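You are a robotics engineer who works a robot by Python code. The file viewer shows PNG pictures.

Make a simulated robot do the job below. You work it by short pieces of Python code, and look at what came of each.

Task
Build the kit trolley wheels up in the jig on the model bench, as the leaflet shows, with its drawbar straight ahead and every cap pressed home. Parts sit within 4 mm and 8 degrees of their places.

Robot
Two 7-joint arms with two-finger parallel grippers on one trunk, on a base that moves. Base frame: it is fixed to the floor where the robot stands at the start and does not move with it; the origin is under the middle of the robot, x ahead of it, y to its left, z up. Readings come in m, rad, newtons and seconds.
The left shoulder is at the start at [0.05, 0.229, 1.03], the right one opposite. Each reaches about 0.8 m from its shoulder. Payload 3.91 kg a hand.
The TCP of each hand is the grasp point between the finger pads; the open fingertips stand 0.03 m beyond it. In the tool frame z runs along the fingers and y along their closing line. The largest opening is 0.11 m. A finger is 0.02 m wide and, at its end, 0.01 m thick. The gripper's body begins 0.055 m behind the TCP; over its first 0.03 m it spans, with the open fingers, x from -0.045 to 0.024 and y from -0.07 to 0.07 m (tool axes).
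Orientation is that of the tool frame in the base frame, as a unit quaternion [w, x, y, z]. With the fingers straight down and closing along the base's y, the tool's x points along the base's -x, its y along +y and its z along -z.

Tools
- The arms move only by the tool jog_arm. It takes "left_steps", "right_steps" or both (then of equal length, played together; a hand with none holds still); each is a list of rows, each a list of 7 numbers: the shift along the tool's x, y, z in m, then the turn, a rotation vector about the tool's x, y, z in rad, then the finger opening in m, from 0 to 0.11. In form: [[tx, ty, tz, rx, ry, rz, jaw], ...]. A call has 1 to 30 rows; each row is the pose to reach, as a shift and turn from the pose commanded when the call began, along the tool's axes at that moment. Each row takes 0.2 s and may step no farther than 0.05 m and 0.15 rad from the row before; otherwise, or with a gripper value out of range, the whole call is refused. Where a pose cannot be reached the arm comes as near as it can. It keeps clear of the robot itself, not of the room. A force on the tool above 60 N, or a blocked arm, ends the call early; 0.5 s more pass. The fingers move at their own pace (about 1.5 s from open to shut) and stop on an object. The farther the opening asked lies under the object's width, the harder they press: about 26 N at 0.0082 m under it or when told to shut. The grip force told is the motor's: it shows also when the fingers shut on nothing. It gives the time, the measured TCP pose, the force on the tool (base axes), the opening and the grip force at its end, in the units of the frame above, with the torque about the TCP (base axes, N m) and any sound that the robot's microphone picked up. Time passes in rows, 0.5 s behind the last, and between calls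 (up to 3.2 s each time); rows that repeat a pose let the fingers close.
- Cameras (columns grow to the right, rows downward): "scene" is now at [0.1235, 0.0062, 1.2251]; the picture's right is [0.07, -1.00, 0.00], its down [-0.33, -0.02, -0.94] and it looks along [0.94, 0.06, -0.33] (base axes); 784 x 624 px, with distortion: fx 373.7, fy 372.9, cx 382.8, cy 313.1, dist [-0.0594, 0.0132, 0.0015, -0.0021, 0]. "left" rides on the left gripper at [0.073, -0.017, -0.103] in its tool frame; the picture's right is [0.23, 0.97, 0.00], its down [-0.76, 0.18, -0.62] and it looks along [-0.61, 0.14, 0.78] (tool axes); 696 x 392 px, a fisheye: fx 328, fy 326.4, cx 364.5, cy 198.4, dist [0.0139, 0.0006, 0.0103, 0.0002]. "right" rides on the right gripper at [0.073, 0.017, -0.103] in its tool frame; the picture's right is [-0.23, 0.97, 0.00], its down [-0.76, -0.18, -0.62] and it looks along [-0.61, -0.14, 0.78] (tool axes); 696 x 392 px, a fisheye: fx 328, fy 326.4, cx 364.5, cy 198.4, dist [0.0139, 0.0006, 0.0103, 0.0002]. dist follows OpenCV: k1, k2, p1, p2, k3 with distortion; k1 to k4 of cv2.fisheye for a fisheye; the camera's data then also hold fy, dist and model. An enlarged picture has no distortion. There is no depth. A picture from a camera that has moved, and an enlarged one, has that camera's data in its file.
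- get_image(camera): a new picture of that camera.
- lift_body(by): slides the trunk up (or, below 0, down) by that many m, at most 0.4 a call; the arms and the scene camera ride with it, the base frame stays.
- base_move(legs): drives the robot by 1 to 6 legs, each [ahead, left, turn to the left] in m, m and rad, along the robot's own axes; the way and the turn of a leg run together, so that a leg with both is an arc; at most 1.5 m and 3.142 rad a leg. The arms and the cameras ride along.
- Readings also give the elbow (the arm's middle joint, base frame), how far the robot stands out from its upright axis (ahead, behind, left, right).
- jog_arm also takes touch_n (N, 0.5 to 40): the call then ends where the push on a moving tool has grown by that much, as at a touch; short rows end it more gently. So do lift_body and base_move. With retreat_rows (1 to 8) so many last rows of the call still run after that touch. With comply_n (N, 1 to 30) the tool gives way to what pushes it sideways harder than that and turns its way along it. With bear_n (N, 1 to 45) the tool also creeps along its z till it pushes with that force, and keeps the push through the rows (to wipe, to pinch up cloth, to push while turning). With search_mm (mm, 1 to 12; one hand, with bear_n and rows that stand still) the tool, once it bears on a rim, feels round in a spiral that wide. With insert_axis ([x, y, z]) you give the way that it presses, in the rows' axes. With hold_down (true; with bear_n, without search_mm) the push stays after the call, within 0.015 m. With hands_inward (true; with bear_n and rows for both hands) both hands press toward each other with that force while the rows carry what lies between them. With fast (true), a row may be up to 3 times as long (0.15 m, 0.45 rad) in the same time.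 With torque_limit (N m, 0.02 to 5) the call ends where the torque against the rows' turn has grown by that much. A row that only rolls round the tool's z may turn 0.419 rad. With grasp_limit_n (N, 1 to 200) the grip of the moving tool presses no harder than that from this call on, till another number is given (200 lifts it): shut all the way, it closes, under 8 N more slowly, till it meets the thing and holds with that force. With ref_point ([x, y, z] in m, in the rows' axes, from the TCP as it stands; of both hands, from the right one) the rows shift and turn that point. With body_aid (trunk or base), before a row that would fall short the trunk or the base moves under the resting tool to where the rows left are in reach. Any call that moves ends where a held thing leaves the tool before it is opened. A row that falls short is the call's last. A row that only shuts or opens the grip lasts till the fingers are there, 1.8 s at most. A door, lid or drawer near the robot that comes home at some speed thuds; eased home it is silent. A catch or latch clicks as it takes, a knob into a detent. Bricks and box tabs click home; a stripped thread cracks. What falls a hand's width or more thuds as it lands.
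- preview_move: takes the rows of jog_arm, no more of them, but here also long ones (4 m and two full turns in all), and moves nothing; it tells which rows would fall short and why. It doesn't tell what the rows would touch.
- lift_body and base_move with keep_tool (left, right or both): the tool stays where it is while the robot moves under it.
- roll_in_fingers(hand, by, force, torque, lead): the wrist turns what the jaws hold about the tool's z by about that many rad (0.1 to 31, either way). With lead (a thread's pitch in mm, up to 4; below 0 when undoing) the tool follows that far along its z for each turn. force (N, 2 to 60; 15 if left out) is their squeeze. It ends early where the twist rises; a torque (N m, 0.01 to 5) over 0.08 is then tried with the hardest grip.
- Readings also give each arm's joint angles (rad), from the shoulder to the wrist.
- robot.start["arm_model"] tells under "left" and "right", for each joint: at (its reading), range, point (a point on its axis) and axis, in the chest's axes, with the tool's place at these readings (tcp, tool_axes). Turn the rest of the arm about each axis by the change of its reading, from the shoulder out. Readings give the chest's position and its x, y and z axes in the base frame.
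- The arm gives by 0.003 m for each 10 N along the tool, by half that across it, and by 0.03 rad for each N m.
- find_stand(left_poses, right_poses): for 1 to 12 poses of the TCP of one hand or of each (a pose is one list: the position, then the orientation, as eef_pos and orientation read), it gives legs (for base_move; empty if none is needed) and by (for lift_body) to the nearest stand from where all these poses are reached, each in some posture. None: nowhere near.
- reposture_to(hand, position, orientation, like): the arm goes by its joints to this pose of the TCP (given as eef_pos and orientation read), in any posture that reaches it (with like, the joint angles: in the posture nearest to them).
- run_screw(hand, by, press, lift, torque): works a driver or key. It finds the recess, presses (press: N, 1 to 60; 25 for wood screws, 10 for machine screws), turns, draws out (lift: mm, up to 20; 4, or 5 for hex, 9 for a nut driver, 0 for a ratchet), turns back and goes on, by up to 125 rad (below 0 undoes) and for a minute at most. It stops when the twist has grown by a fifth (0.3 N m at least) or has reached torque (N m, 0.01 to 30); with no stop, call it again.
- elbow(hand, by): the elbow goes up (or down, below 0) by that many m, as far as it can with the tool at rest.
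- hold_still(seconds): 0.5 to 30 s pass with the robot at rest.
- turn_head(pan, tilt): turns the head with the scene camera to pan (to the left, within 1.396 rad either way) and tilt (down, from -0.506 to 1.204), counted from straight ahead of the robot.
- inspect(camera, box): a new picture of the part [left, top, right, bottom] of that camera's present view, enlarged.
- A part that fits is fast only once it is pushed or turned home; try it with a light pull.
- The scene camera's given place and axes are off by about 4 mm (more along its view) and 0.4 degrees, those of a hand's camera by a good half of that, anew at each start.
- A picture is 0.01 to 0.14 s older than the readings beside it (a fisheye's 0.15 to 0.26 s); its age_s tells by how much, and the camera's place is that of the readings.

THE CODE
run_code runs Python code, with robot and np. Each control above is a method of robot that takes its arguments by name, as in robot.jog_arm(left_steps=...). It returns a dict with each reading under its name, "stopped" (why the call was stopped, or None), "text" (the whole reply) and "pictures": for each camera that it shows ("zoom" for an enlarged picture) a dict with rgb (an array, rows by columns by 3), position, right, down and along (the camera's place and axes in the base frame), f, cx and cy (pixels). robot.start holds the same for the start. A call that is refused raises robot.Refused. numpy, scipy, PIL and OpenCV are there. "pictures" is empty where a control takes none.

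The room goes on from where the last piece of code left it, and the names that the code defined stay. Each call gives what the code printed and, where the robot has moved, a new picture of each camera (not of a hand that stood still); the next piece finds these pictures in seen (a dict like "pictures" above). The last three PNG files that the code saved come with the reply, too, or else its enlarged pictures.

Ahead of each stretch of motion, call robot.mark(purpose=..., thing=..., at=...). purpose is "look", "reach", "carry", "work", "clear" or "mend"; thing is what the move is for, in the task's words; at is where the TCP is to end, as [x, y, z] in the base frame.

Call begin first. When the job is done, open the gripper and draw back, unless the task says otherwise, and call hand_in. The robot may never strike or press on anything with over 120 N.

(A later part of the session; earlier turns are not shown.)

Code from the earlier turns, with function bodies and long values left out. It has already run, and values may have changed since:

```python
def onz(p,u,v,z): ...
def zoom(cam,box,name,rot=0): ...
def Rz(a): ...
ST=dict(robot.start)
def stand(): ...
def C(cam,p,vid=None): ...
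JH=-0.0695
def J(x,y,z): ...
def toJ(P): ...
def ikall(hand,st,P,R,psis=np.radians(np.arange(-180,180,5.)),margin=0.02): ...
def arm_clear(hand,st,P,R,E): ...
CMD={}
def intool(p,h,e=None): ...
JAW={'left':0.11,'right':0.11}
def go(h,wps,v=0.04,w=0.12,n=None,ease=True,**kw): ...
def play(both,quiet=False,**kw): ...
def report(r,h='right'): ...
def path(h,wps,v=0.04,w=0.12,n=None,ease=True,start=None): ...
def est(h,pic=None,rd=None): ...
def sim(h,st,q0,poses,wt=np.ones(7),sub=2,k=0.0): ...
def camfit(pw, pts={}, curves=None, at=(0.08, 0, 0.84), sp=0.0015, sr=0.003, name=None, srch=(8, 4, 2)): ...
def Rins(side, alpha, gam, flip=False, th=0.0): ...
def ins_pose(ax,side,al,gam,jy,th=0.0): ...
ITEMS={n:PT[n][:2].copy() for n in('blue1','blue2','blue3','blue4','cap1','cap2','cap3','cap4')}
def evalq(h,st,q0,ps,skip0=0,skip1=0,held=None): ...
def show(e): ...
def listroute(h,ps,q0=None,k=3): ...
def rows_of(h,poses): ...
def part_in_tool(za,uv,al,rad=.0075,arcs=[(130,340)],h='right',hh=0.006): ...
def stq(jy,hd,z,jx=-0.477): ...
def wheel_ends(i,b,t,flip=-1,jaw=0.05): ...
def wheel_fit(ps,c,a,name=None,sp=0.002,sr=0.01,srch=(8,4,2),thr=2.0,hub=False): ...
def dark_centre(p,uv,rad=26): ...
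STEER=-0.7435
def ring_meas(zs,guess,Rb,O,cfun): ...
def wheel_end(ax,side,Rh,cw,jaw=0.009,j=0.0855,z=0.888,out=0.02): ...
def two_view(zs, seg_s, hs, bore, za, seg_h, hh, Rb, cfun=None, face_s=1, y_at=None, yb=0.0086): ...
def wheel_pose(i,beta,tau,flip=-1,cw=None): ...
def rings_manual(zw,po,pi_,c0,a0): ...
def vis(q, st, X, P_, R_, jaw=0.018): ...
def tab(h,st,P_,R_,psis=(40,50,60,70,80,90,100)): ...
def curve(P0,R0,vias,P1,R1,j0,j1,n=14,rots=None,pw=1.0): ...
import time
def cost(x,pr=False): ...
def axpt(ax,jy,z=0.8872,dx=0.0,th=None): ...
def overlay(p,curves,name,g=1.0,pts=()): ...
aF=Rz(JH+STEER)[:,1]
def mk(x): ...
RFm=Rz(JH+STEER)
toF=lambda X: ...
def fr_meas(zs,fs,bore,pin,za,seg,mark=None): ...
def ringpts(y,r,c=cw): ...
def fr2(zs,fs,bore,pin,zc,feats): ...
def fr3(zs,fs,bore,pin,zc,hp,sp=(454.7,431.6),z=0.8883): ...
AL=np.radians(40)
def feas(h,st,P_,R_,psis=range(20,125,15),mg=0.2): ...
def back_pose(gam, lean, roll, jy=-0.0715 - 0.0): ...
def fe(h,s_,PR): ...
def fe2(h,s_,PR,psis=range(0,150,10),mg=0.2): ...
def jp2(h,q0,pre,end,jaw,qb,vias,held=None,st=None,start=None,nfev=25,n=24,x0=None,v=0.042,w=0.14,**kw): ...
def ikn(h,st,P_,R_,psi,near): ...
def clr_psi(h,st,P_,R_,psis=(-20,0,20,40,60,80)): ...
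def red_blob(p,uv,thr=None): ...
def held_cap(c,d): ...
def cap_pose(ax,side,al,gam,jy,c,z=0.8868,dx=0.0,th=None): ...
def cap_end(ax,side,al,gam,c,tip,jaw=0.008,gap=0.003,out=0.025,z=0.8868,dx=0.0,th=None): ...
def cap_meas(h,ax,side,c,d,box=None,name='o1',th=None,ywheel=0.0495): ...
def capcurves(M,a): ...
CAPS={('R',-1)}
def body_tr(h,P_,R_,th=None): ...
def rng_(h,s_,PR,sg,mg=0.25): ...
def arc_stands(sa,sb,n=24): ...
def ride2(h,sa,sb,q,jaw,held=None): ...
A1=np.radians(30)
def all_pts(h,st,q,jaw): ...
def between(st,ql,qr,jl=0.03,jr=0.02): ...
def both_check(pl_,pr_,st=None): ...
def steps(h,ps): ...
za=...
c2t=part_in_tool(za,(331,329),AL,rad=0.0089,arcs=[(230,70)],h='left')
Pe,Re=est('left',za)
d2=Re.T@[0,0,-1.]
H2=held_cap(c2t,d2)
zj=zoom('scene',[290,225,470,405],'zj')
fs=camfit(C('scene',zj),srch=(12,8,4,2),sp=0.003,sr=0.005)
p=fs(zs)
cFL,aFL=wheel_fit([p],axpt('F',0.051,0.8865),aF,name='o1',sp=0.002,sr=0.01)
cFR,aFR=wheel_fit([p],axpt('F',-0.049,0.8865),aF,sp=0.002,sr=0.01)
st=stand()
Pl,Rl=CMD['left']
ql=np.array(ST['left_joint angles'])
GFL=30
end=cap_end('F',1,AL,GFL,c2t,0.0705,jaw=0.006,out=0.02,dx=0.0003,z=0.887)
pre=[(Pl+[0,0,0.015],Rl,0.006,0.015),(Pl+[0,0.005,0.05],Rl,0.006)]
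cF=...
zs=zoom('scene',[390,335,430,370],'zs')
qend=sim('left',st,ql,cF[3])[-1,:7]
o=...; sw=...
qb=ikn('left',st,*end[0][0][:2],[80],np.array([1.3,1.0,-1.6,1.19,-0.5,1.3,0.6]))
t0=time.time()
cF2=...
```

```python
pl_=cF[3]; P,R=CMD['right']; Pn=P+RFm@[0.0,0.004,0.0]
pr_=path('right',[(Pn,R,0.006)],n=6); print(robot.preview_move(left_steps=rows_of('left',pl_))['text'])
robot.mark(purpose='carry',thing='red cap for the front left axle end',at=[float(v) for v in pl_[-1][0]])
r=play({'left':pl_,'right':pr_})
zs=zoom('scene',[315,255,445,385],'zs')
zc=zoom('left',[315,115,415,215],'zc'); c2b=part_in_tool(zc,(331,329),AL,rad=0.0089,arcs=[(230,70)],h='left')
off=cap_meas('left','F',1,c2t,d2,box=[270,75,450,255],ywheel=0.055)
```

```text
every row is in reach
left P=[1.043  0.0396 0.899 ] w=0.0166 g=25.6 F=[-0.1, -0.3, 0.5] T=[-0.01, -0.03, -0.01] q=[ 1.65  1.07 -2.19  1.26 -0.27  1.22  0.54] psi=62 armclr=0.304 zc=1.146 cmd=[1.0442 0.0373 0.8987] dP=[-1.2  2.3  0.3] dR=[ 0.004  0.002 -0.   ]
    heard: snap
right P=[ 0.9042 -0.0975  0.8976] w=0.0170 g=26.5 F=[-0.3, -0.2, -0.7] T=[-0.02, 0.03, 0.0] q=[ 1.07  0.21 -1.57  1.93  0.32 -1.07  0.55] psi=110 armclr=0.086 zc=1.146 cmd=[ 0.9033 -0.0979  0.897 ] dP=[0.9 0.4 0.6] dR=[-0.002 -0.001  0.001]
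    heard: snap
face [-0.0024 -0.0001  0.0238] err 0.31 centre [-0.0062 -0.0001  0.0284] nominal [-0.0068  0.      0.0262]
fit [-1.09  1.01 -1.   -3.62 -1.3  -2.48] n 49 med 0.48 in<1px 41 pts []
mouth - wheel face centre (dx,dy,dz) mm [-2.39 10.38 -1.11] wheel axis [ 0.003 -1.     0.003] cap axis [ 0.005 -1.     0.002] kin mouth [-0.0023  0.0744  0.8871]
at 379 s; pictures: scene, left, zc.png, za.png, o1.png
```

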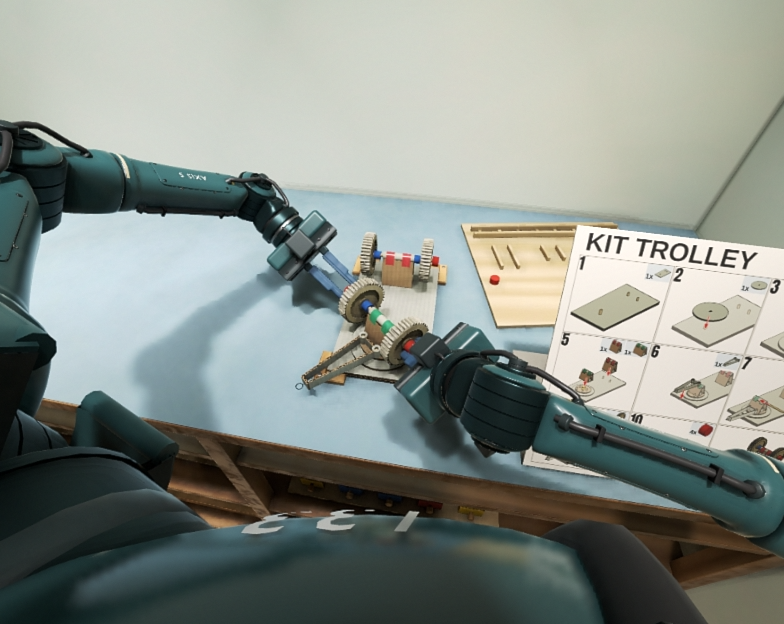

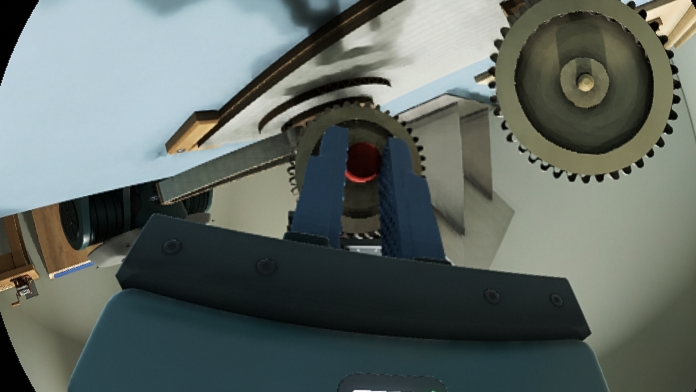

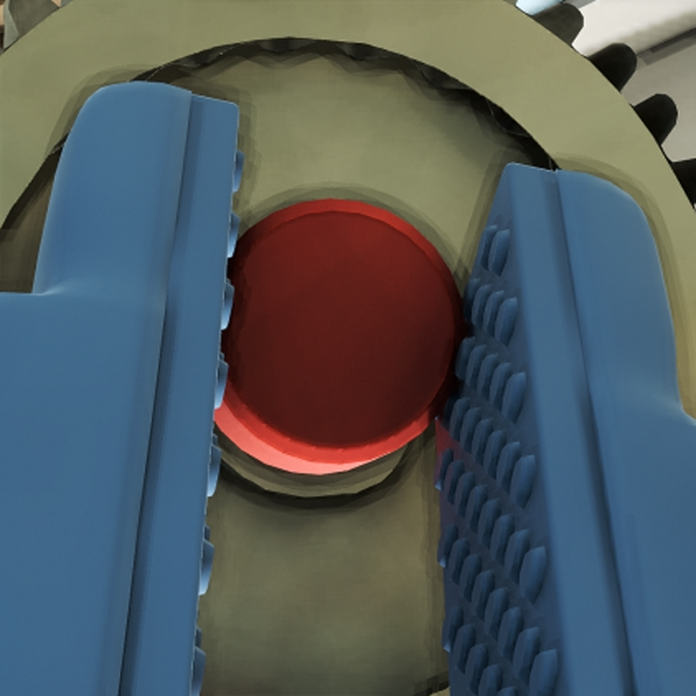

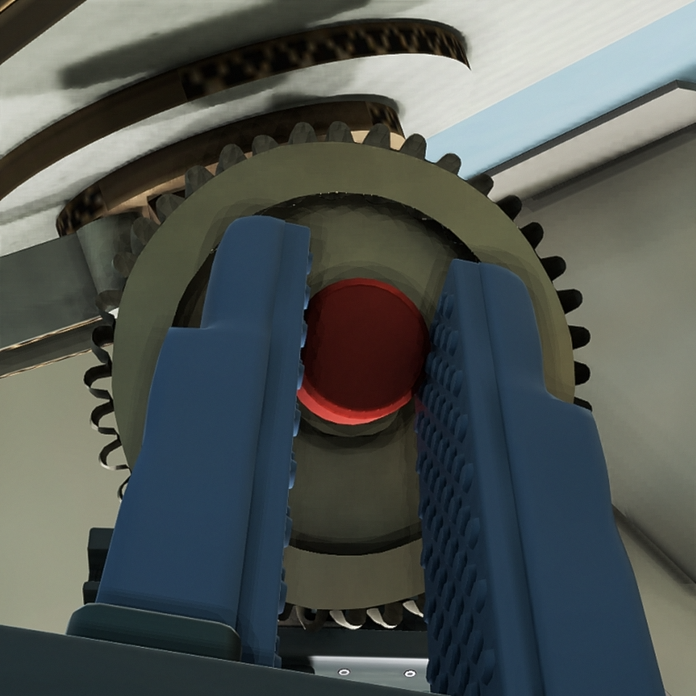

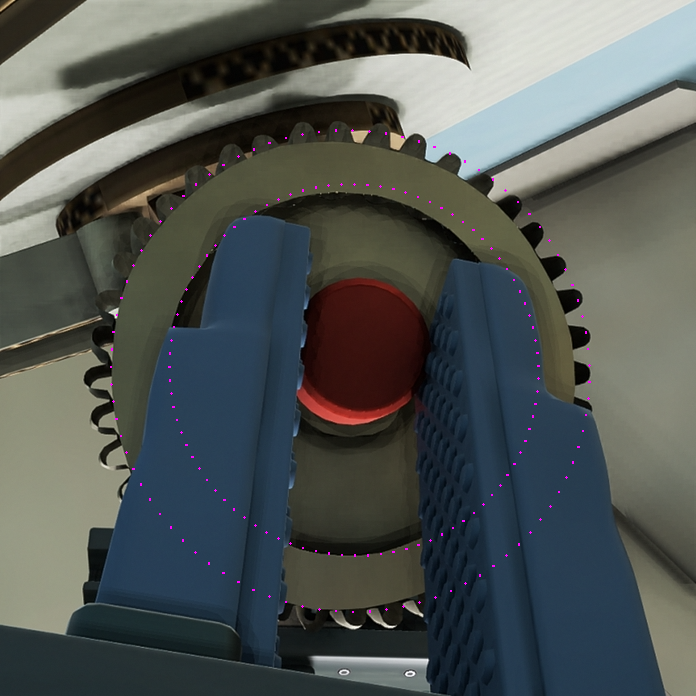

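```python
zj=zoom('scene',[290,225,470,405],'zj'); fs=camfit(C('scene',zj),srch=(12,8,4,2),sp=0.003,sr=0.005); p=fs(zs); p['rgb']=zs['rgb']
cFL,aFL=wheel_fit([p],axpt('F',0.052,0.8865),aF,sp=0.002,sr=0.01); print('FL wheel',toF(cFL),aFL@RFm)
cFR,aFR=wheel_fit([p],axpt('F',-0.049,0.8865),aF,sp=0.002,sr=0.01); print('FR wheel',toF(cFR),aFR@RFm)
z2=zoom('scene',[385,325,430,365],'z2')
def cap_meas(h,ax,side,c,d,box=None,name='o1',th=None,ywheel=0.0495,d0=(0,0,0)):
    zw=zoom(h,box or [280,80,460,260],'za'); ph=intool(zw,h); ph['rgb']=zw['rgb']; Pe,Re=est(h,zw)
    t=(STEER if th is None else th) if ax=='F' else 0.0; Rb=Rz(JH+t); a0=Re.T@Rb[:,1]; best=None
    import io,contextlib
    for dy in (0,-0.003,-0.006,0.003):
      for dx,dz in ((0,0),(0.0015,0),(-0.0015,0),(0,0.0015),(0,-0.0015)):
        c0=Re.T@(axpt(ax,side*(ywheel+dy),0.8865+dz,dx,t)-Pe); f=io.StringIO()
        with contextlib.redirect_stdout(f): cwl,a=wheel_fit([ph],c0,a0,sp=0.004,sr=0.01,srch=(10,6,3,2))
        n=int(f.getvalue().split('in<1px')[1].split()[0])
        if best is None or n>best[0]: best=(n,cwl,a)
      if best[0]>=70 and dy==0: break
    cwl,a=wheel_fit([ph],best[1],best[2],name=name,sp=0.004,sr=0.01,srch=(4,3,2))
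    if a@d<0: a=-a
    mouth=c+0.006*d; face=cwl-0.009*a
    off=Rb.T@Re@(mouth-face); print('mouth - wheel face centre (dx,dy,dz) mm',np.round(off*1000,2),'wheel axis',np.round(Rb.T@Re@a,3),'cap axis',np.round(Rb.T@Re@d,3),'kin mouth',np.round(Rb.T@(Pe+Re@mouth-axpt(ax,0,0,0,t)),4))
    return off
off=cap_meas('left','F',1,c2t,d2,box=[270,75,450,255],ywheel=0.052)
```

```text
fit [ -2.43  -0.     2.75   0.14 -12.18  -0.38] n 193 med 0.15 in<1px 175 pts []
fit [  0.92   1.76   1.06 -11.06  11.74 -15.48] n 150 med 0.48 in<1px 121 pts []
FL wheel [-0.0006  0.0539  0.8876] [ 0.0155  0.9998 -0.0161]
fit [ -0.36  -0.44   1.98 -14.76  15.62  -4.57] n 115 med 0.44 in<1px 99 pts []
FR wheel [ 0.0001 -0.0496  0.8885] [ 0.0046  0.9998 -0.0215]
fit [-0.01 -0.02 -0.02  3.01 -1.22  2.54] n 83 med 0.43 in<1px 65 pts []
mouth - wheel face centre (dx,dy,dz) mm [-1.62 15.57 -0.98] wheel axis [-0.007 -1.    -0.002] cap axis [ 0.005 -1.     0.002] kin mouth [-0.0023  0.0744  0.8871]
at 379 s; pictures: z2.png, za.png, o1.png
```

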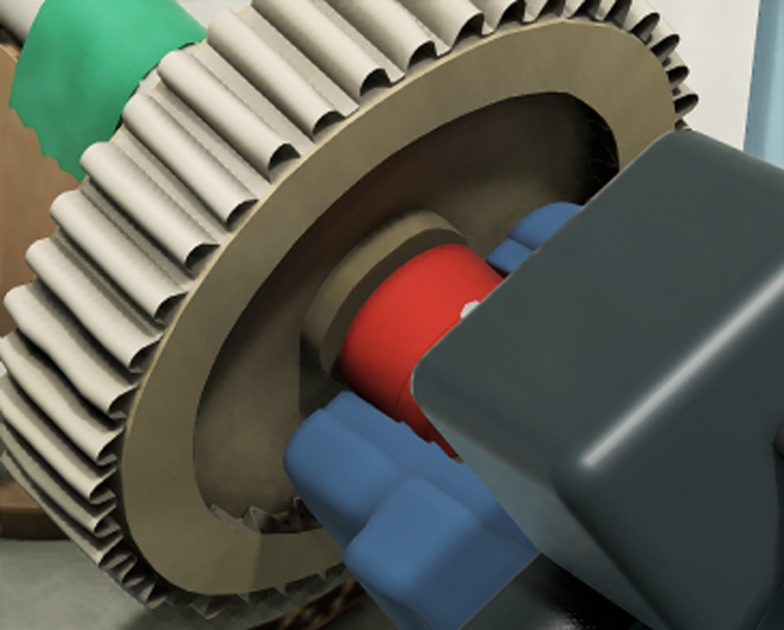

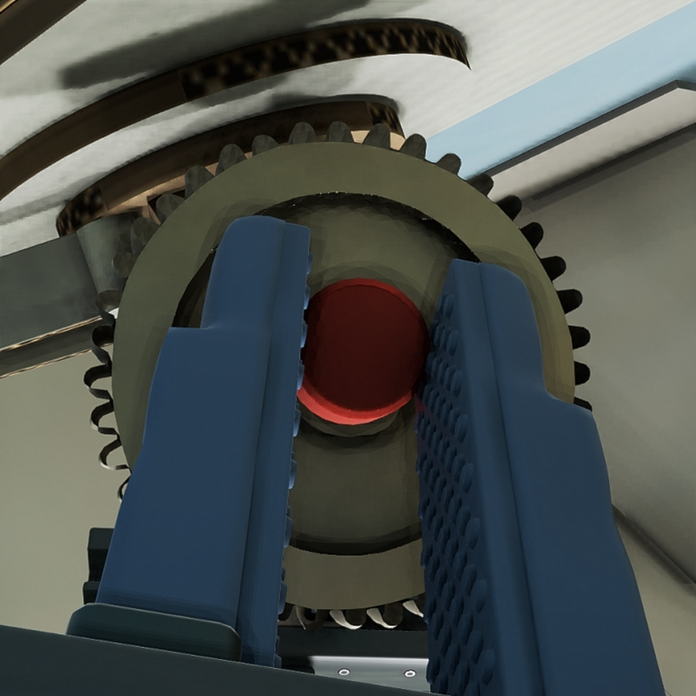

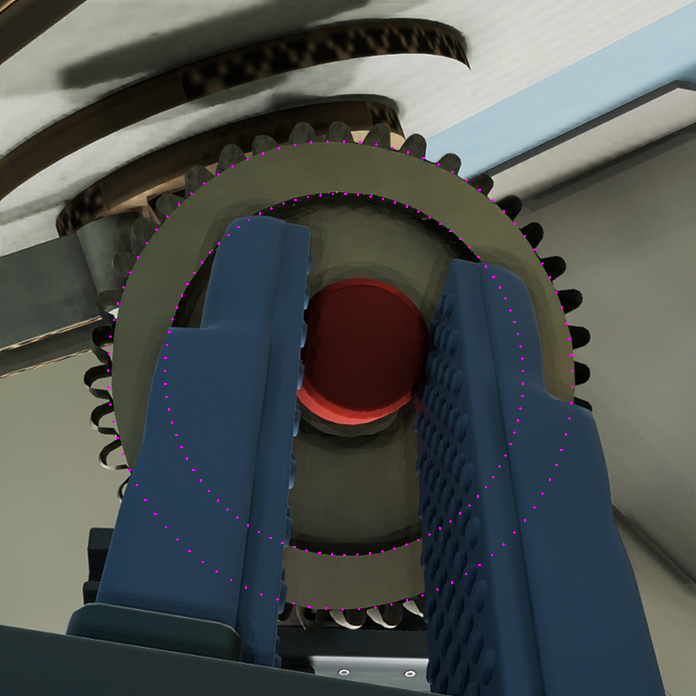

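```python
CAPS.add(('F',-1))
Pl,Rl=CMD['left']; Pn=Pl+RFm@[0.0016,-0.006,0.0012]
robot.mark(purpose='carry',thing='red cap for the front left axle end',at=[float(v) for v in Pn])
r=go('left',[(Pn,Rl,0.006)],n=4,touch_n=5)
off=cap_meas('left','F',1,c2t,d2,box=[270,75,450,255],ywheel=0.049)
zs=zoom('scene',[315,255,395,335],'zs')
```

```text
left P=[1.0385 0.034  0.8986] w=0.0166 g=25.5 F=[0.0, -0.2, -0.6] T=[0.0, -0.03, 0.02] q=[ 1.65  1.08 -2.17  1.3  -0.29  1.2   0.56] psi=63 armclr=0.308 zc=1.142 cmd=[1.0409 0.032  0.8999] dP=[-2.4  2.  -1.3] dR=[ 0.004  0.002 -0.   ]
fit [ 0.02  0.   -0.05  0.08 -2.3   0.09] n 88 med 0.60 in<1px 66 pts []
mouth - wheel face centre (dx,dy,dz) mm [-0.53  7.61  0.94] wheel axis [-0.003 -1.     0.005] cap axis [ 0.004 -1.     0.003] kin mouth [-0.001   0.0677  0.8869]
at 381 s; pictures: scene, left, za.png, o1.png, zs.png
```

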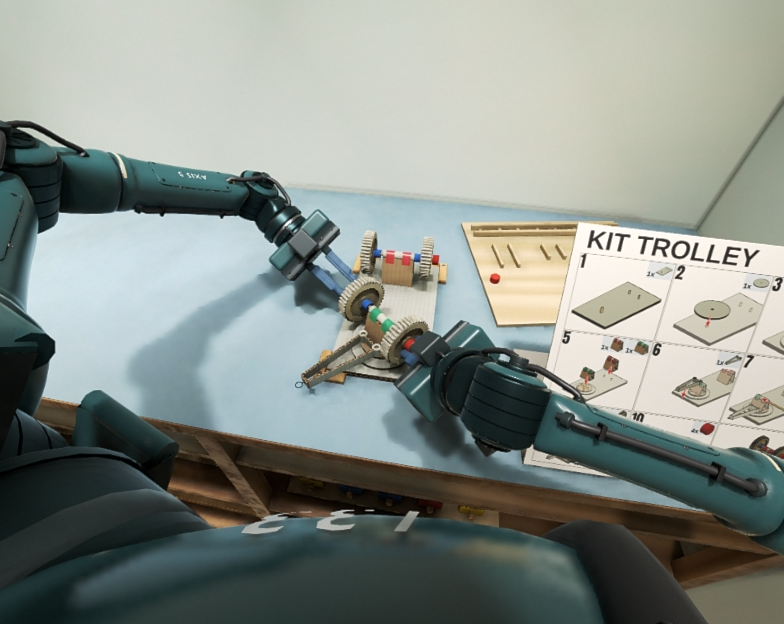

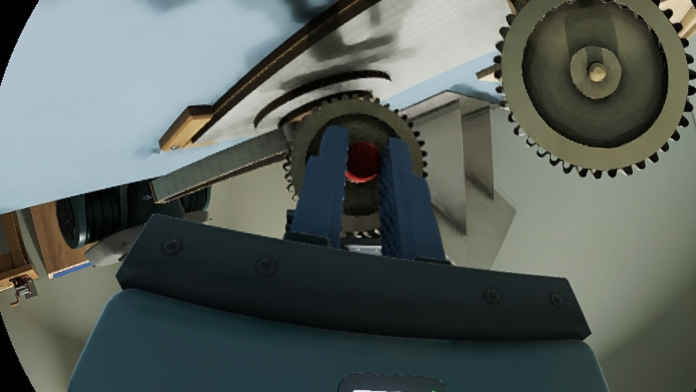

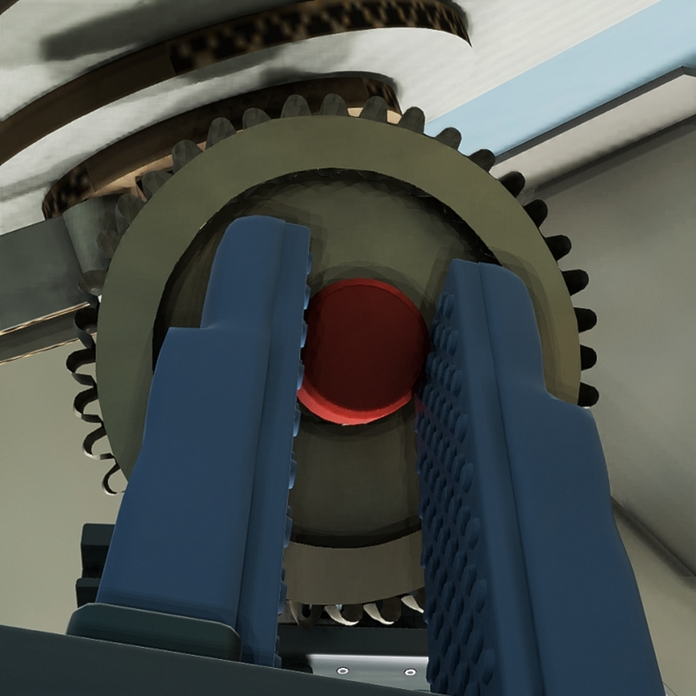

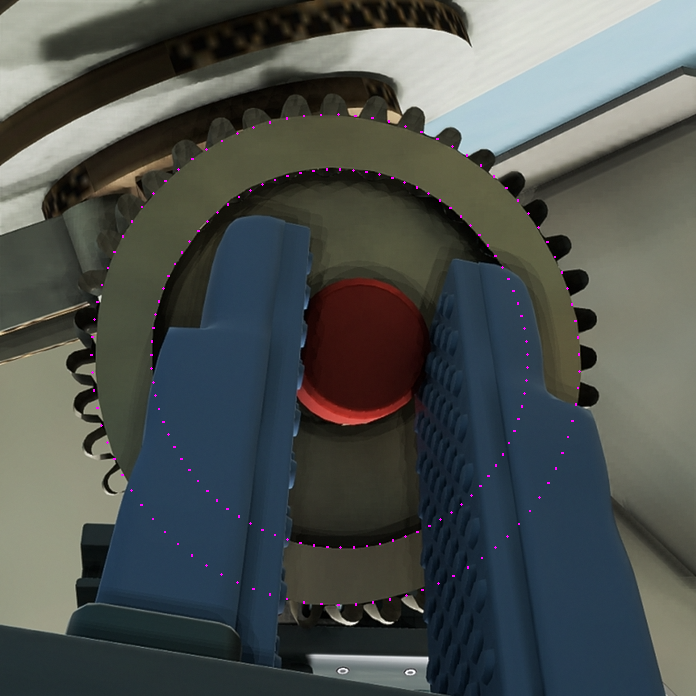

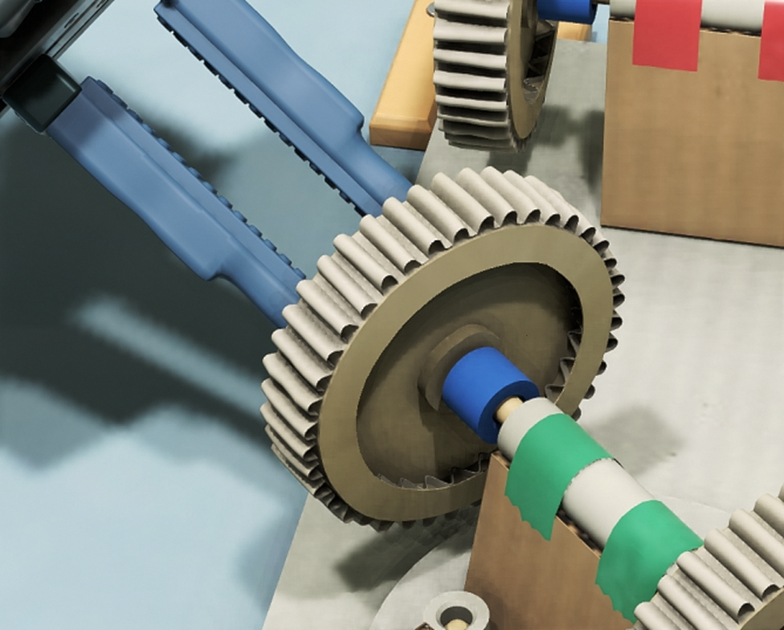

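```python
Pl,Rl=CMD['left']; Pl0=Pl.copy(); P1=Pl+RFm@[0.0003,-0.001,-0.0002]; Pn=P1+RFm@[0,-0.014,0]
robot.mark(purpose='work',thing='red cap on the front left axle end',at=[float(v) for v in Pn])
r=go('left',[(P1,Rl,0.006,0.001),(Pn,Rl,0.006,0.0013)],touch_n=7); report(r,'right'); print(r['stopped'],(CMD['left'][0]-Pl0)@RFm)
off=cap_meas('left','F',1,c2t,d2,box=[270,75,450,255],ywheel=0.047,name=None)
zs=zoom('scene',[315,255,445,385],'zs')
```

```text
left P=[1.0295 0.0247 0.899 ] w=0.0166 g=26.4 F=[2.6, 2.9, 0.1] T=[0.04, -0.02, -0.02] q=[ 1.66  1.09 -2.17  1.36 -0.31  1.15  0.59] psi=64 armclr=0.317 zc=1.142 cmd=[1.0303 0.0214 0.8997] dP=[-0.8  3.3 -0.7] dR=[ 0.004 -0.002  0.001]
    heard: snap
right P=[ 0.9033 -0.0992  0.8988] w=0.0170 g=25.7 F=[-2.7, -3.3, -0.2] T=[0.0, 0.03, -0.02] q=[ 1.08  0.21 -1.57  1.94  0.32 -1.08  0.55] psi=110 armclr=0.087 zc=1.142 cmd=[ 0.9033 -0.0979  0.897 ] dP=[-0.  -1.3  1.8] dR=[-0.003  0.002  0.001]
    heard: snap
None [ 0.0003 -0.015  -0.0002]
fit [-0.02  0.02  0.03 -1.46 -1.8  -1.24] n 92 med 0.49 in<1px 67 pts []
mouth - wheel face centre (dx,dy,dz) mm [-0.19 -0.3   0.65] wheel axis [ 0.004 -1.     0.008] cap axis [ 0.006 -1.    -0.001] kin mouth [-0.0004  0.0544  0.8873]
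at 384 s; pictures: scene, left, za.png, zs.png
```

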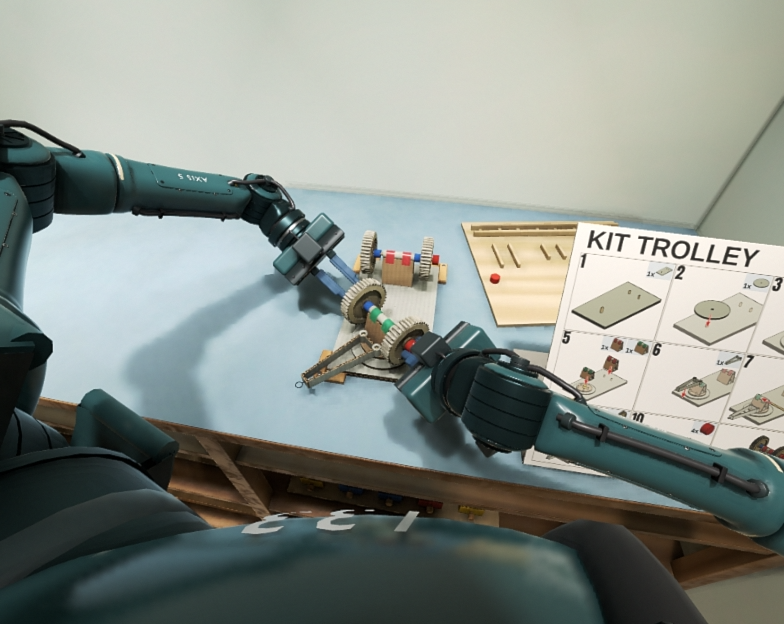

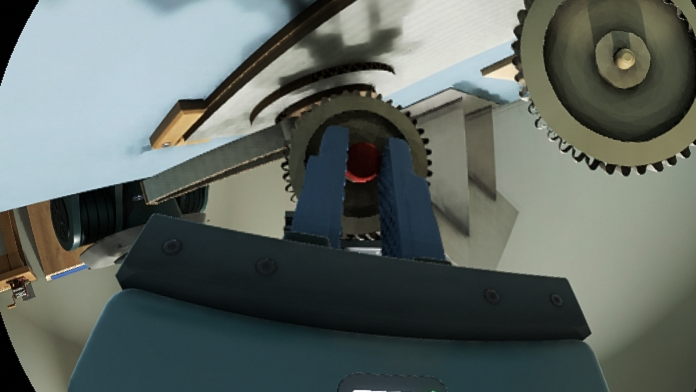

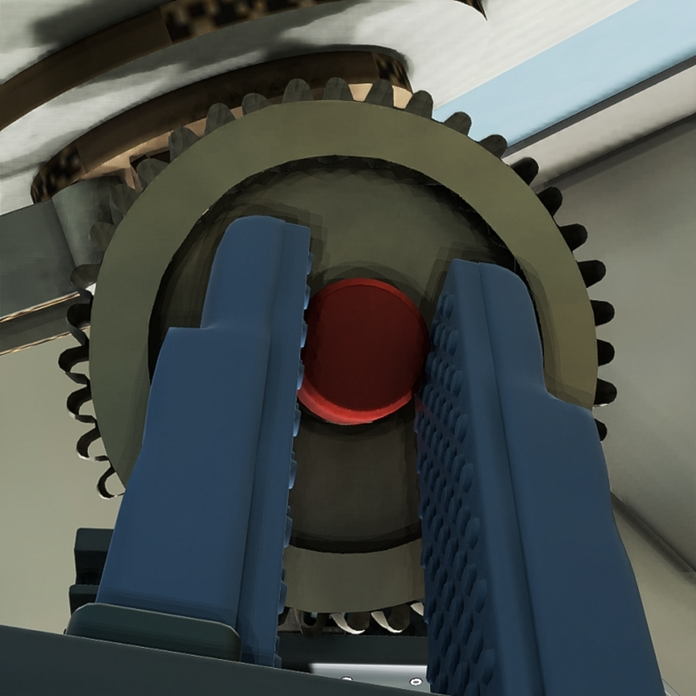

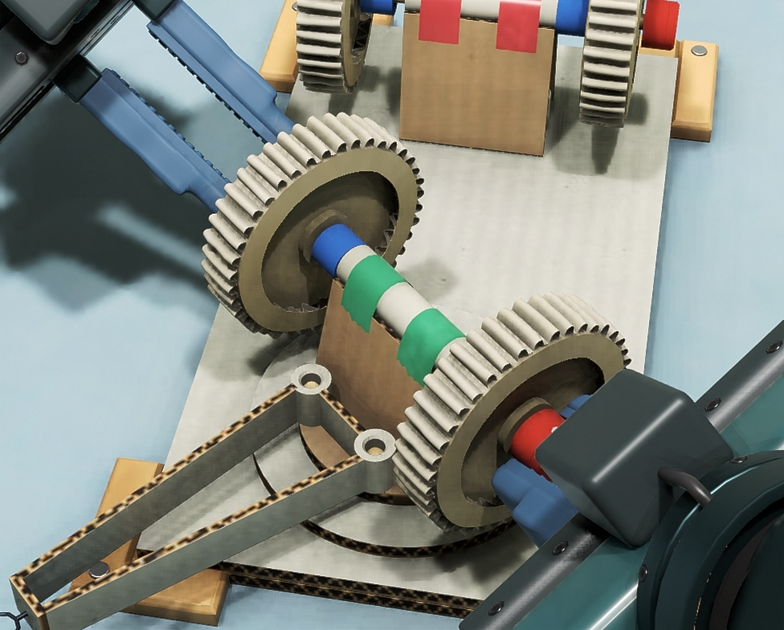

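```python
CAPS.add(('F',1))
Pl,Rl=CMD['left']; Pn=Pl+RFm@[0,0.0035,0]
robot.mark(purpose='work',thing='light pull on the front caps',at=[float(v) for v in Pn])
r=play({'left':path('left',[(Pn,Rl,0.006)],n=3,ease=False)}); report(r,'right')
print('left F along axle',np.array(ST['left_force'])@RFm,'right',np.array(ST['right_force'])@RFm)
zs=zoom('scene',[315,255,445,385],'zs')
```

```text
left P=[1.0316 0.0278 0.8982] w=0.0166 g=25.8 F=[0.6, 0.6, 0.4] T=[-0.02, 0.03, -0.04] q=[ 1.66  1.09 -2.17  1.34 -0.3   1.17  0.58] psi=63 armclr=0.314 zc=1.142 cmd=[1.0328 0.0238 0.8997] dP=[-1.2  4.  -1.5] dR=[ 0.003  0.001 -0.002]
right P=[ 0.9029 -0.099   0.8998] w=0.0170 g=25.9 F=[-0.8, -1.0, 0.1] T=[-0.02, 0.0, -0.03] q=[ 1.08  0.21 -1.56  1.93  0.32 -1.08  0.55] psi=110 armclr=0.088 zc=1.142 cmd=[ 0.9033 -0.0979  0.897 ] dP=[-0.4 -1.1  2.8] dR=[-0.002 -0.001  0.001]
left F along axle [-0.0234  0.8482  0.4   ] right [ 0.1765 -1.2684  0.1   ]
at 384 s; pictures: scene, zs.png
```

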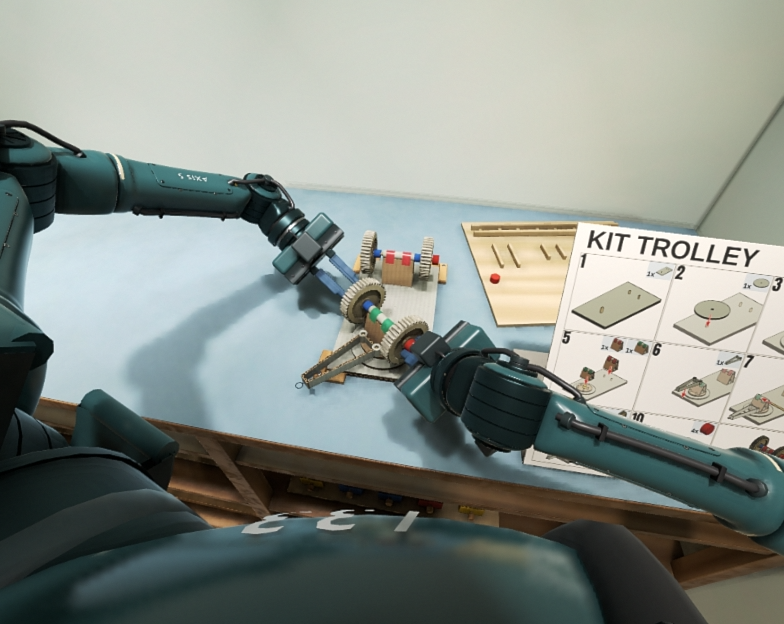

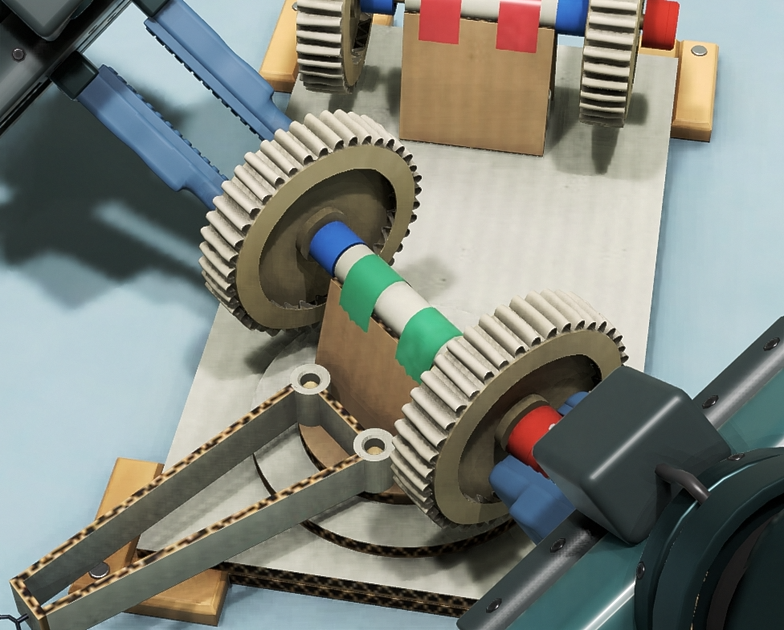

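```python
Pl,Rl=CMD['left']; Pn=Pl+RFm@[0,0.004,0]
robot.mark(purpose='work',thing='light pull on the front caps',at=[float(v) for v in Pn])
r=play({'left':path('left',[(Pn,Rl,0.006)],n=3,ease=False)}); report(r,'right')
print('left F along axle',np.array(ST['left_force'])@RFm,'right',np.array(ST['right_force'])@RFm)
zs=zoom('scene',[315,255,445,385],'zs')
zc=zoom('left',[315,115,415,215],'zc'); c2b=part_in_tool(zc,(331,329),AL,rad=0.0089,arcs=[(230,70)],h='left')
off=cap_meas('left','F',1,c2t,d2,box=[270,75,450,255],ywheel=0.047,name=None)
```

```text
left P=[1.0318 0.0272 0.8993] w=0.0166 g=26.5 F=[-3.0, -3.7, 0.2] T=[-0.07, 0.04, 0.05] q=[ 1.66  1.09 -2.17  1.33 -0.3   1.18  0.58] psi=63 armclr=0.313 zc=1.142 cmd=[1.0357 0.0266 0.8997] dP=[-3.9  0.6 -0.4] dR=[-0.001  0.004 -0.004]
right P=[ 0.9052 -0.0974  0.8991] w=0.0170 g=25.9 F=[3.1, 3.6, -0.9] T=[-0.03, -0.01, 0.03] q=[ 1.08  0.2  -1.56  1.93  0.32 -1.07  0.54] psi=110 armclr=0.086 zc=1.142 cmd=[ 0.9033 -0.0979  0.897 ] dP=[1.9 0.5 2.1] dR=[-0.001 -0.001  0.004]
left F along axle [ 0.6255 -4.7222  0.2   ] right [-0.4842  4.7261 -0.9   ]
face [-0.0023 -0.0001  0.0237] err 0.30 centre [-0.0062 -0.0001  0.0283] nominal [-0.0068  0.      0.0262]
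fit [ 0.08  0.05 -0.15 -3.27 -3.11 -2.33] n 95 med 0.59 in<1px 64 pts []
mouth - wheel face centre (dx,dy,dz) mm [-0.16  0.24  0.56] wheel axis [ 0.005 -1.     0.004] cap axis [ 0.001 -1.     0.007] kin mouth [-0.0007  0.0576  0.8878]
at 385 s; pictures: scene, zs.png, zc.png, za.png
```

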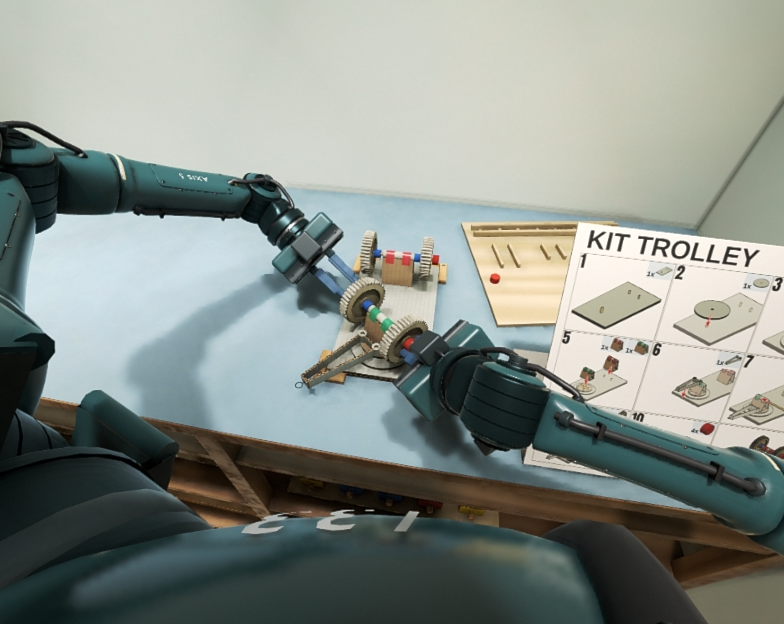

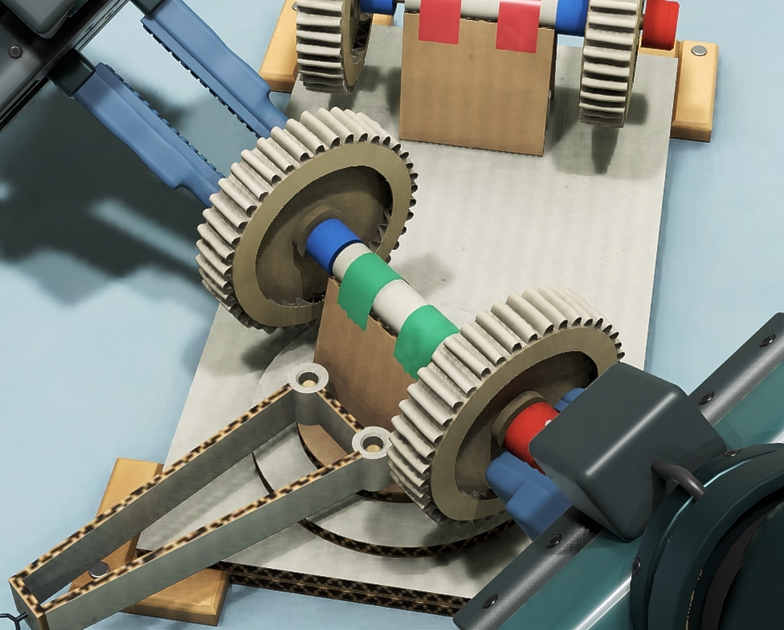

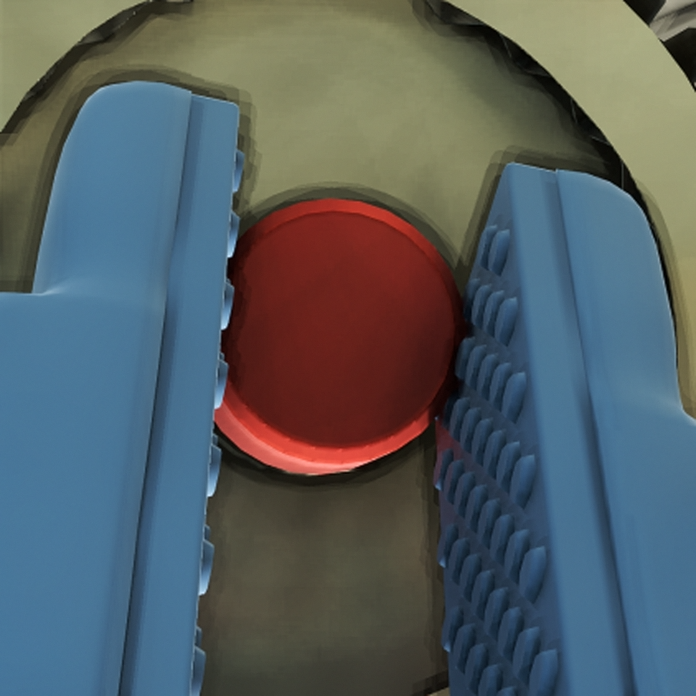

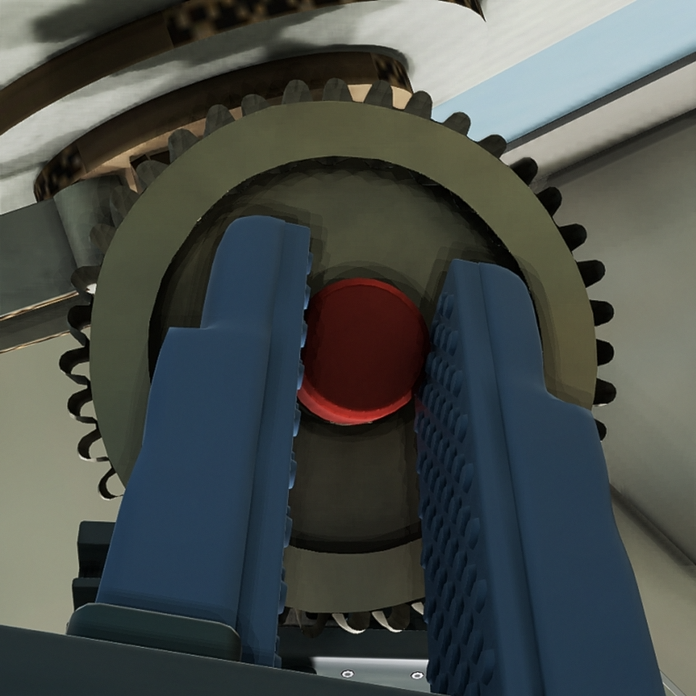

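```python
def rr_pose(lean,gam,jy=0.0665,z=0.8872,up=0.0):
    a=np.radians(90-lean); R_=Rins(-1,a,np.radians(gam)); c=np.array([-0.0065+0.0*lean,0,0.023])
    return axpt('R',-jy,z)-R_@c-up*R_[:,2],R_
def rng2(h,s_,PR,mg=0.25,cm=0.04):
    P_,R_=PR; Q,E,PS,d=ikall(h,s_,np.array(P_),R_,psis=np.radians(range(20,175,10)),margin=mg)
    if not len(Q) or d>0.597: return '%.3f--'%d
    cl=np.array([arm_clear(h,s_,np.array(P_),R_,e) for e in E]); m=(cl>cm)
    return '%.3f[%d..%d]c%d'%(d,np.degrees(PS[m]).min(),np.degrees(PS[m]).max(),1000*cl[m].max()) if m.any() else '%.3f-c%d'%(d,1000*cl.max())
for hd in (-0.25,-0.1,0.05):
  for jy in (0.16,0.22,0.28,0.34):
    s_=stq(jy,hd,1.14,-0.493); print(hd,jy,'RR',[rng2('right',s_,rr_pose(l_,g)) for l_,g in ((3,10),(3,25),(3,40),(12,25))],'RL',[rng2('left',s_,ins_pose('R',1,A1,np.radians(g),0.08)) for g in (25,45)])
```

```text
-0.25 0.16 RR ['0.609--', '0.558[50..170]c63', '0.516[150..170]c63', '0.562-c37'] RL ['0.554[59..170]c306', '0.533[59..170]c335']
-0.25 0.22 RR ['0.613--', '0.562[50..170]c75', '0.520[59..170]c73', '0.570[160..170]c46'] RL ['0.568[59..170]c306', '0.548[59..170]c335']
-0.25 0.28 RR ['0.623--', '0.573[59..170]c82', '0.532[59..170]c75', '0.584[130..170]c53'] RL ['0.588[50..170]c306', '0.569[59..170]c335']
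-0.25 0.34 RR ['0.638--', '0.589[50..170]c87', '0.550[59..170]c75', '0.603--'] RL ['0.614--', '0.596[59..140]c335']
-0.1 0.16 RR ['0.574[50..170]c62', '0.523[160..170]c59', '0.482[160..170]c61', '0.528-c35'] RL ['0.587[50..170]c306', '0.566[59..170]c335']
-0.1 0.22 RR ['0.579[59..170]c78', '0.528[59..170]c74', '0.487[59..170]c73', '0.537[170..170]c46'] RL ['0.602--', '0.582[59..160]c335']
-0.1 0.28 RR ['0.590[59..170]c91', '0.540[59..170]c81', '0.500[59..170]c75', '0.552[150..170]c52'] RL ['0.622--', '0.602--']
-0.1 0.34 RR ['0.606--', '0.558[59..170]c87', '0.519[59..170]c75', '0.573[59..170]c58'] RL ['0.647--', '0.628--']
0.05 0.16 RR ['0.541-c30', '0.490[160..170]c58', '0.449[160..170]c60', '0.495-c35'] RL ['0.621--', '0.600--']
0.05 0.22 RR ['0.547[59..140]c45', '0.496[150..170]c74', '0.456[150..170]c73', '0.506[170..170]c46'] RL ['0.636--', '0.615--']
0.05 0.28 RR ['0.559[59..150]c75', '0.510[70..170]c82', '0.470[70..170]c75', '0.523[150..170]c53'] RL ['0.655--', '0.635--']
0.05 0.34 RR ['0.577[59..170]c102', '0.530[70..170]c87', '0.492[70..170]c75', '0.546[119..170]c59'] RL ['0.680--', '0.660--']
at 385 s; pictures: none, as the robot has not moved
```

```python
Pl,Rl=CMD['left']; Pn=Pl+RFm@[0,-0.0038,0]; P,R=CMD['right']
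pl_=path('left',[(Pn,Rl,0.006)],n=2,ease=False)
JAW['right']=0.03
Pp=P-0.03*R[:,2]+np.array([-0.025,-0.035,0.065])
ret=path('right',curve(P,R,[P-0.028*R[:,2]-0.003*RFm[:,1]],Pp,R,0.03,0.03,n=6),v=0.03)
JAW['right']=0.006
pr_=[(P,R,0.006),(P,R,0.018),(P,R,0.03),(P,R,0.03)]+ret
st=stand(); print(show(evalq('right',st,ST['right_joint angles'],pr_,7)),Pp)
qr_end=sim('right',st,ST['right_joint angles'],pr_)[-1,:7]; sG=stq(0.21,-0.25,st[3],-0.503); STEER_=STEER; STEER=0.0; print('ride',ride2('right',st,sG,qr_end,0.03)); STEER=STEER_
robot.mark(purpose='clear',thing='front right cap',at=[float(v) for v in Pp])
r=play({'left':pl_,'right':pr_})
zj=zoom('scene',[290,225,470,405],'zj')
```

```text
n=10 arm=0.087 armend=0.143 env=0.059 err=0.0 jm=0.275 jmend=0.275 dq=0.091 psi=106.956 q=[ 1.208  0.375 -1.443  2.239  0.52  -1.236  0.541] q4=1.925 q6=1.236 [ 0.8566 -0.1435  0.9798]
ride [0.067 0.12  0.028]
left P=[1.0308 0.0258 0.8995] w=0.0166 g=25.7 F=[0.4, 0.3, -0.3] T=[0.03, 0.0, -0.02] q=[ 1.65  1.09 -2.15  1.35 -0.32  1.17  0.6 ] psi=64 armclr=0.315 zc=1.141 cmd=[1.0329 0.024  0.8997] dP=[-2.1  1.8 -0.2] dR=[0.002 0.002 0.   ]
right P=[ 0.8565 -0.1425  0.9804] w=0.0305 g=0.0 F=[0.0, -0.1, 0.0] T=[-0.02, 0.02, 0.01] q=[ 1.2   0.37 -1.44  2.24  0.52 -1.24  0.54] psi=106 armclr=0.140 zc=1.141 cmd=[ 0.8566 -0.1435  0.9798] dP=[-0.1  1.   0.6] dR=[-0.002  0.     0.004]
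at 388 s; pictures: scene, right, zj.png
```

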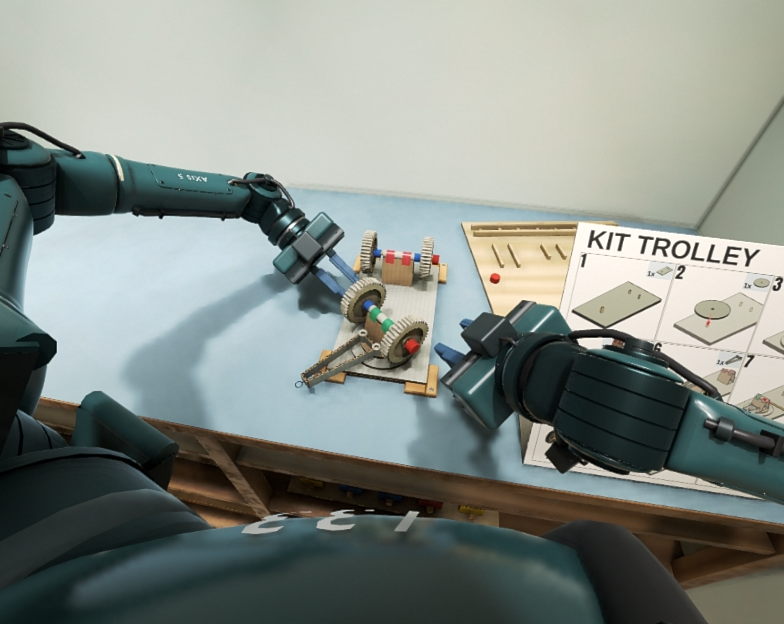

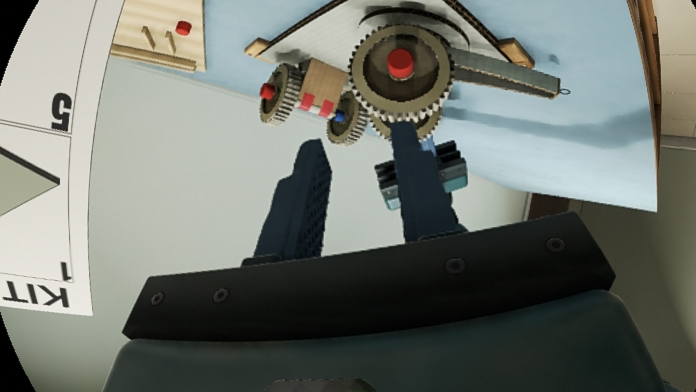

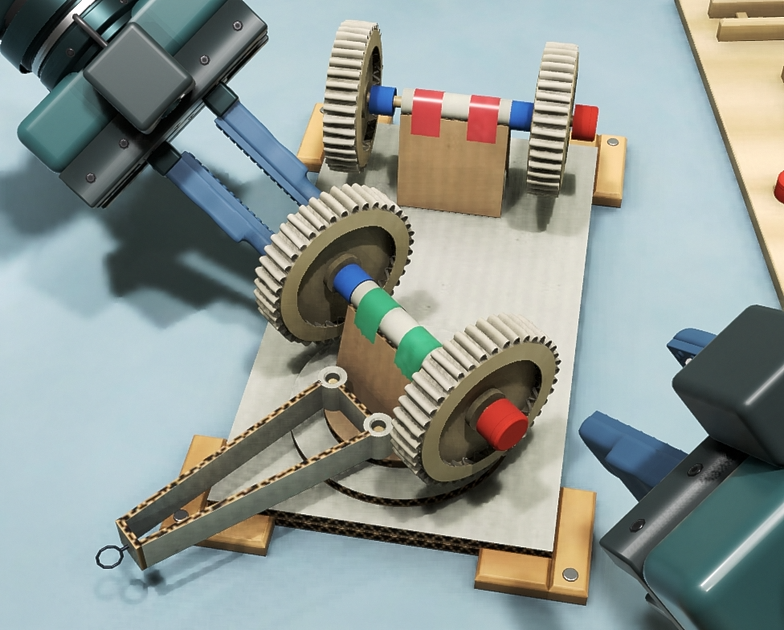

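```python
def steer_meas(zj,pins,tip):
    f=camfit(C('scene',zj),srch=(12,8,4,2),sp=0.003,sr=0.005); p=f(zj)
    A,B=[toJ(onz(p,*uv,0.864)) for uv in pins]; T=toJ(onz(p,*tip,0.862)); v=A-B
    print('pins',np.round(A,4),np.round(B,4),'tip',np.round(T,4),'angle by pins %.1f by tip %.1f'%(np.degrees(np.arctan2(-v[0],v[1])),np.degrees(np.arctan2(-T[1],-T[0])))); return p
p=steer_meas(zj,[(332,377),(378.5,425)],(130,535)); print(np.degrees(STEER))
Pl,Rl=CMD['left']; dPl=np.array([-0.002,0.0019,-0.0005]); piv=J(0,0,0)
def swing(a): return (piv+Rz(a)@(Pl+dPl-piv)-dPl,Rz(a)@Rl,0.006)
SW=-STEER+0.025
sw=path('left',[swing(a) for a in np.linspace(0,SW,13)[1:]],v=0.0055,w=0.06); print(len(sw))
o=sim('left',st,ST['left_joint angles'],sw); print(np.round(o[::4],2)); print(robot.preview_move(left_steps=rows_of('left',sw))['text']); print(min(both_check(sw,[(*CMD['right'],0.03)])))
```

```text
fit [ -2.46   0.     3.26   0.94 -16.26  -0.07] n 267 med 0.08 in<1px 237 pts []
pins [-0.0109  0.0293  0.864 ] [-0.0335  0.0045  0.864 ] tip [-0.1031  0.0912  0.862 ] angle by pins -42.2 by tip -41.5
-42.59941206797671
15
[[ 1.65  1.1  -2.15  1.35 -0.31  1.14  0.61 65.22  0.32  0.25  0.  ]
 [ 1.71  1.27 -2.18  1.59 -0.36  0.89  0.75 67.95  0.37  0.26  0.  ]
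 [ 1.77  1.43 -2.24  1.82 -0.48  0.63  0.93 71.07  0.4   0.26  0.  ]
 [ 1.81  1.57 -2.28  2.03 -0.78  0.37  1.29 74.31  0.39  0.27  0.  ]]
every row is in reach
0.187
at 388 s; pictures: scene
```

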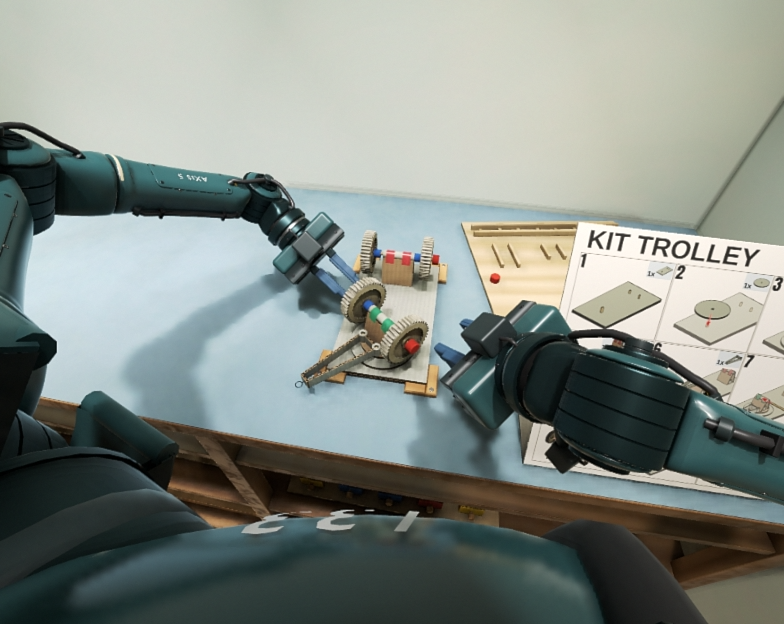

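```python
SW=np.radians(42.0)+0.025
sw=path('left',[swing(a) for a in np.linspace(0,SW,13)[1:]],v=0.0055,w=0.06)
robot.mark(purpose='work',thing='drawbar, steered straight by the front axle',at=[float(v) for v in sw[-1][0]])
r=play({'left':sw},touch_n=6); print(r['stopped'])
zj=zoom('scene',[290,235,470,435],'zj')
```

```text
left P=[0.9714 0.0499 0.8998] w=0.0166 g=26.2 F=[0.2, -0.3, -0.5] T=[-0.01, -0.03, -0.01] q=[ 1.73  1.61 -2.22  2.08 -0.88  0.32  1.39] psi=75 armclr=0.391 zc=1.147 cmd=[0.9715 0.0465 0.8997] dP=[-0.1  3.4  0.1] dR=[ 0.001  0.003 -0.   ]
None
at 391 s; pictures: scene, left, zj.png
```

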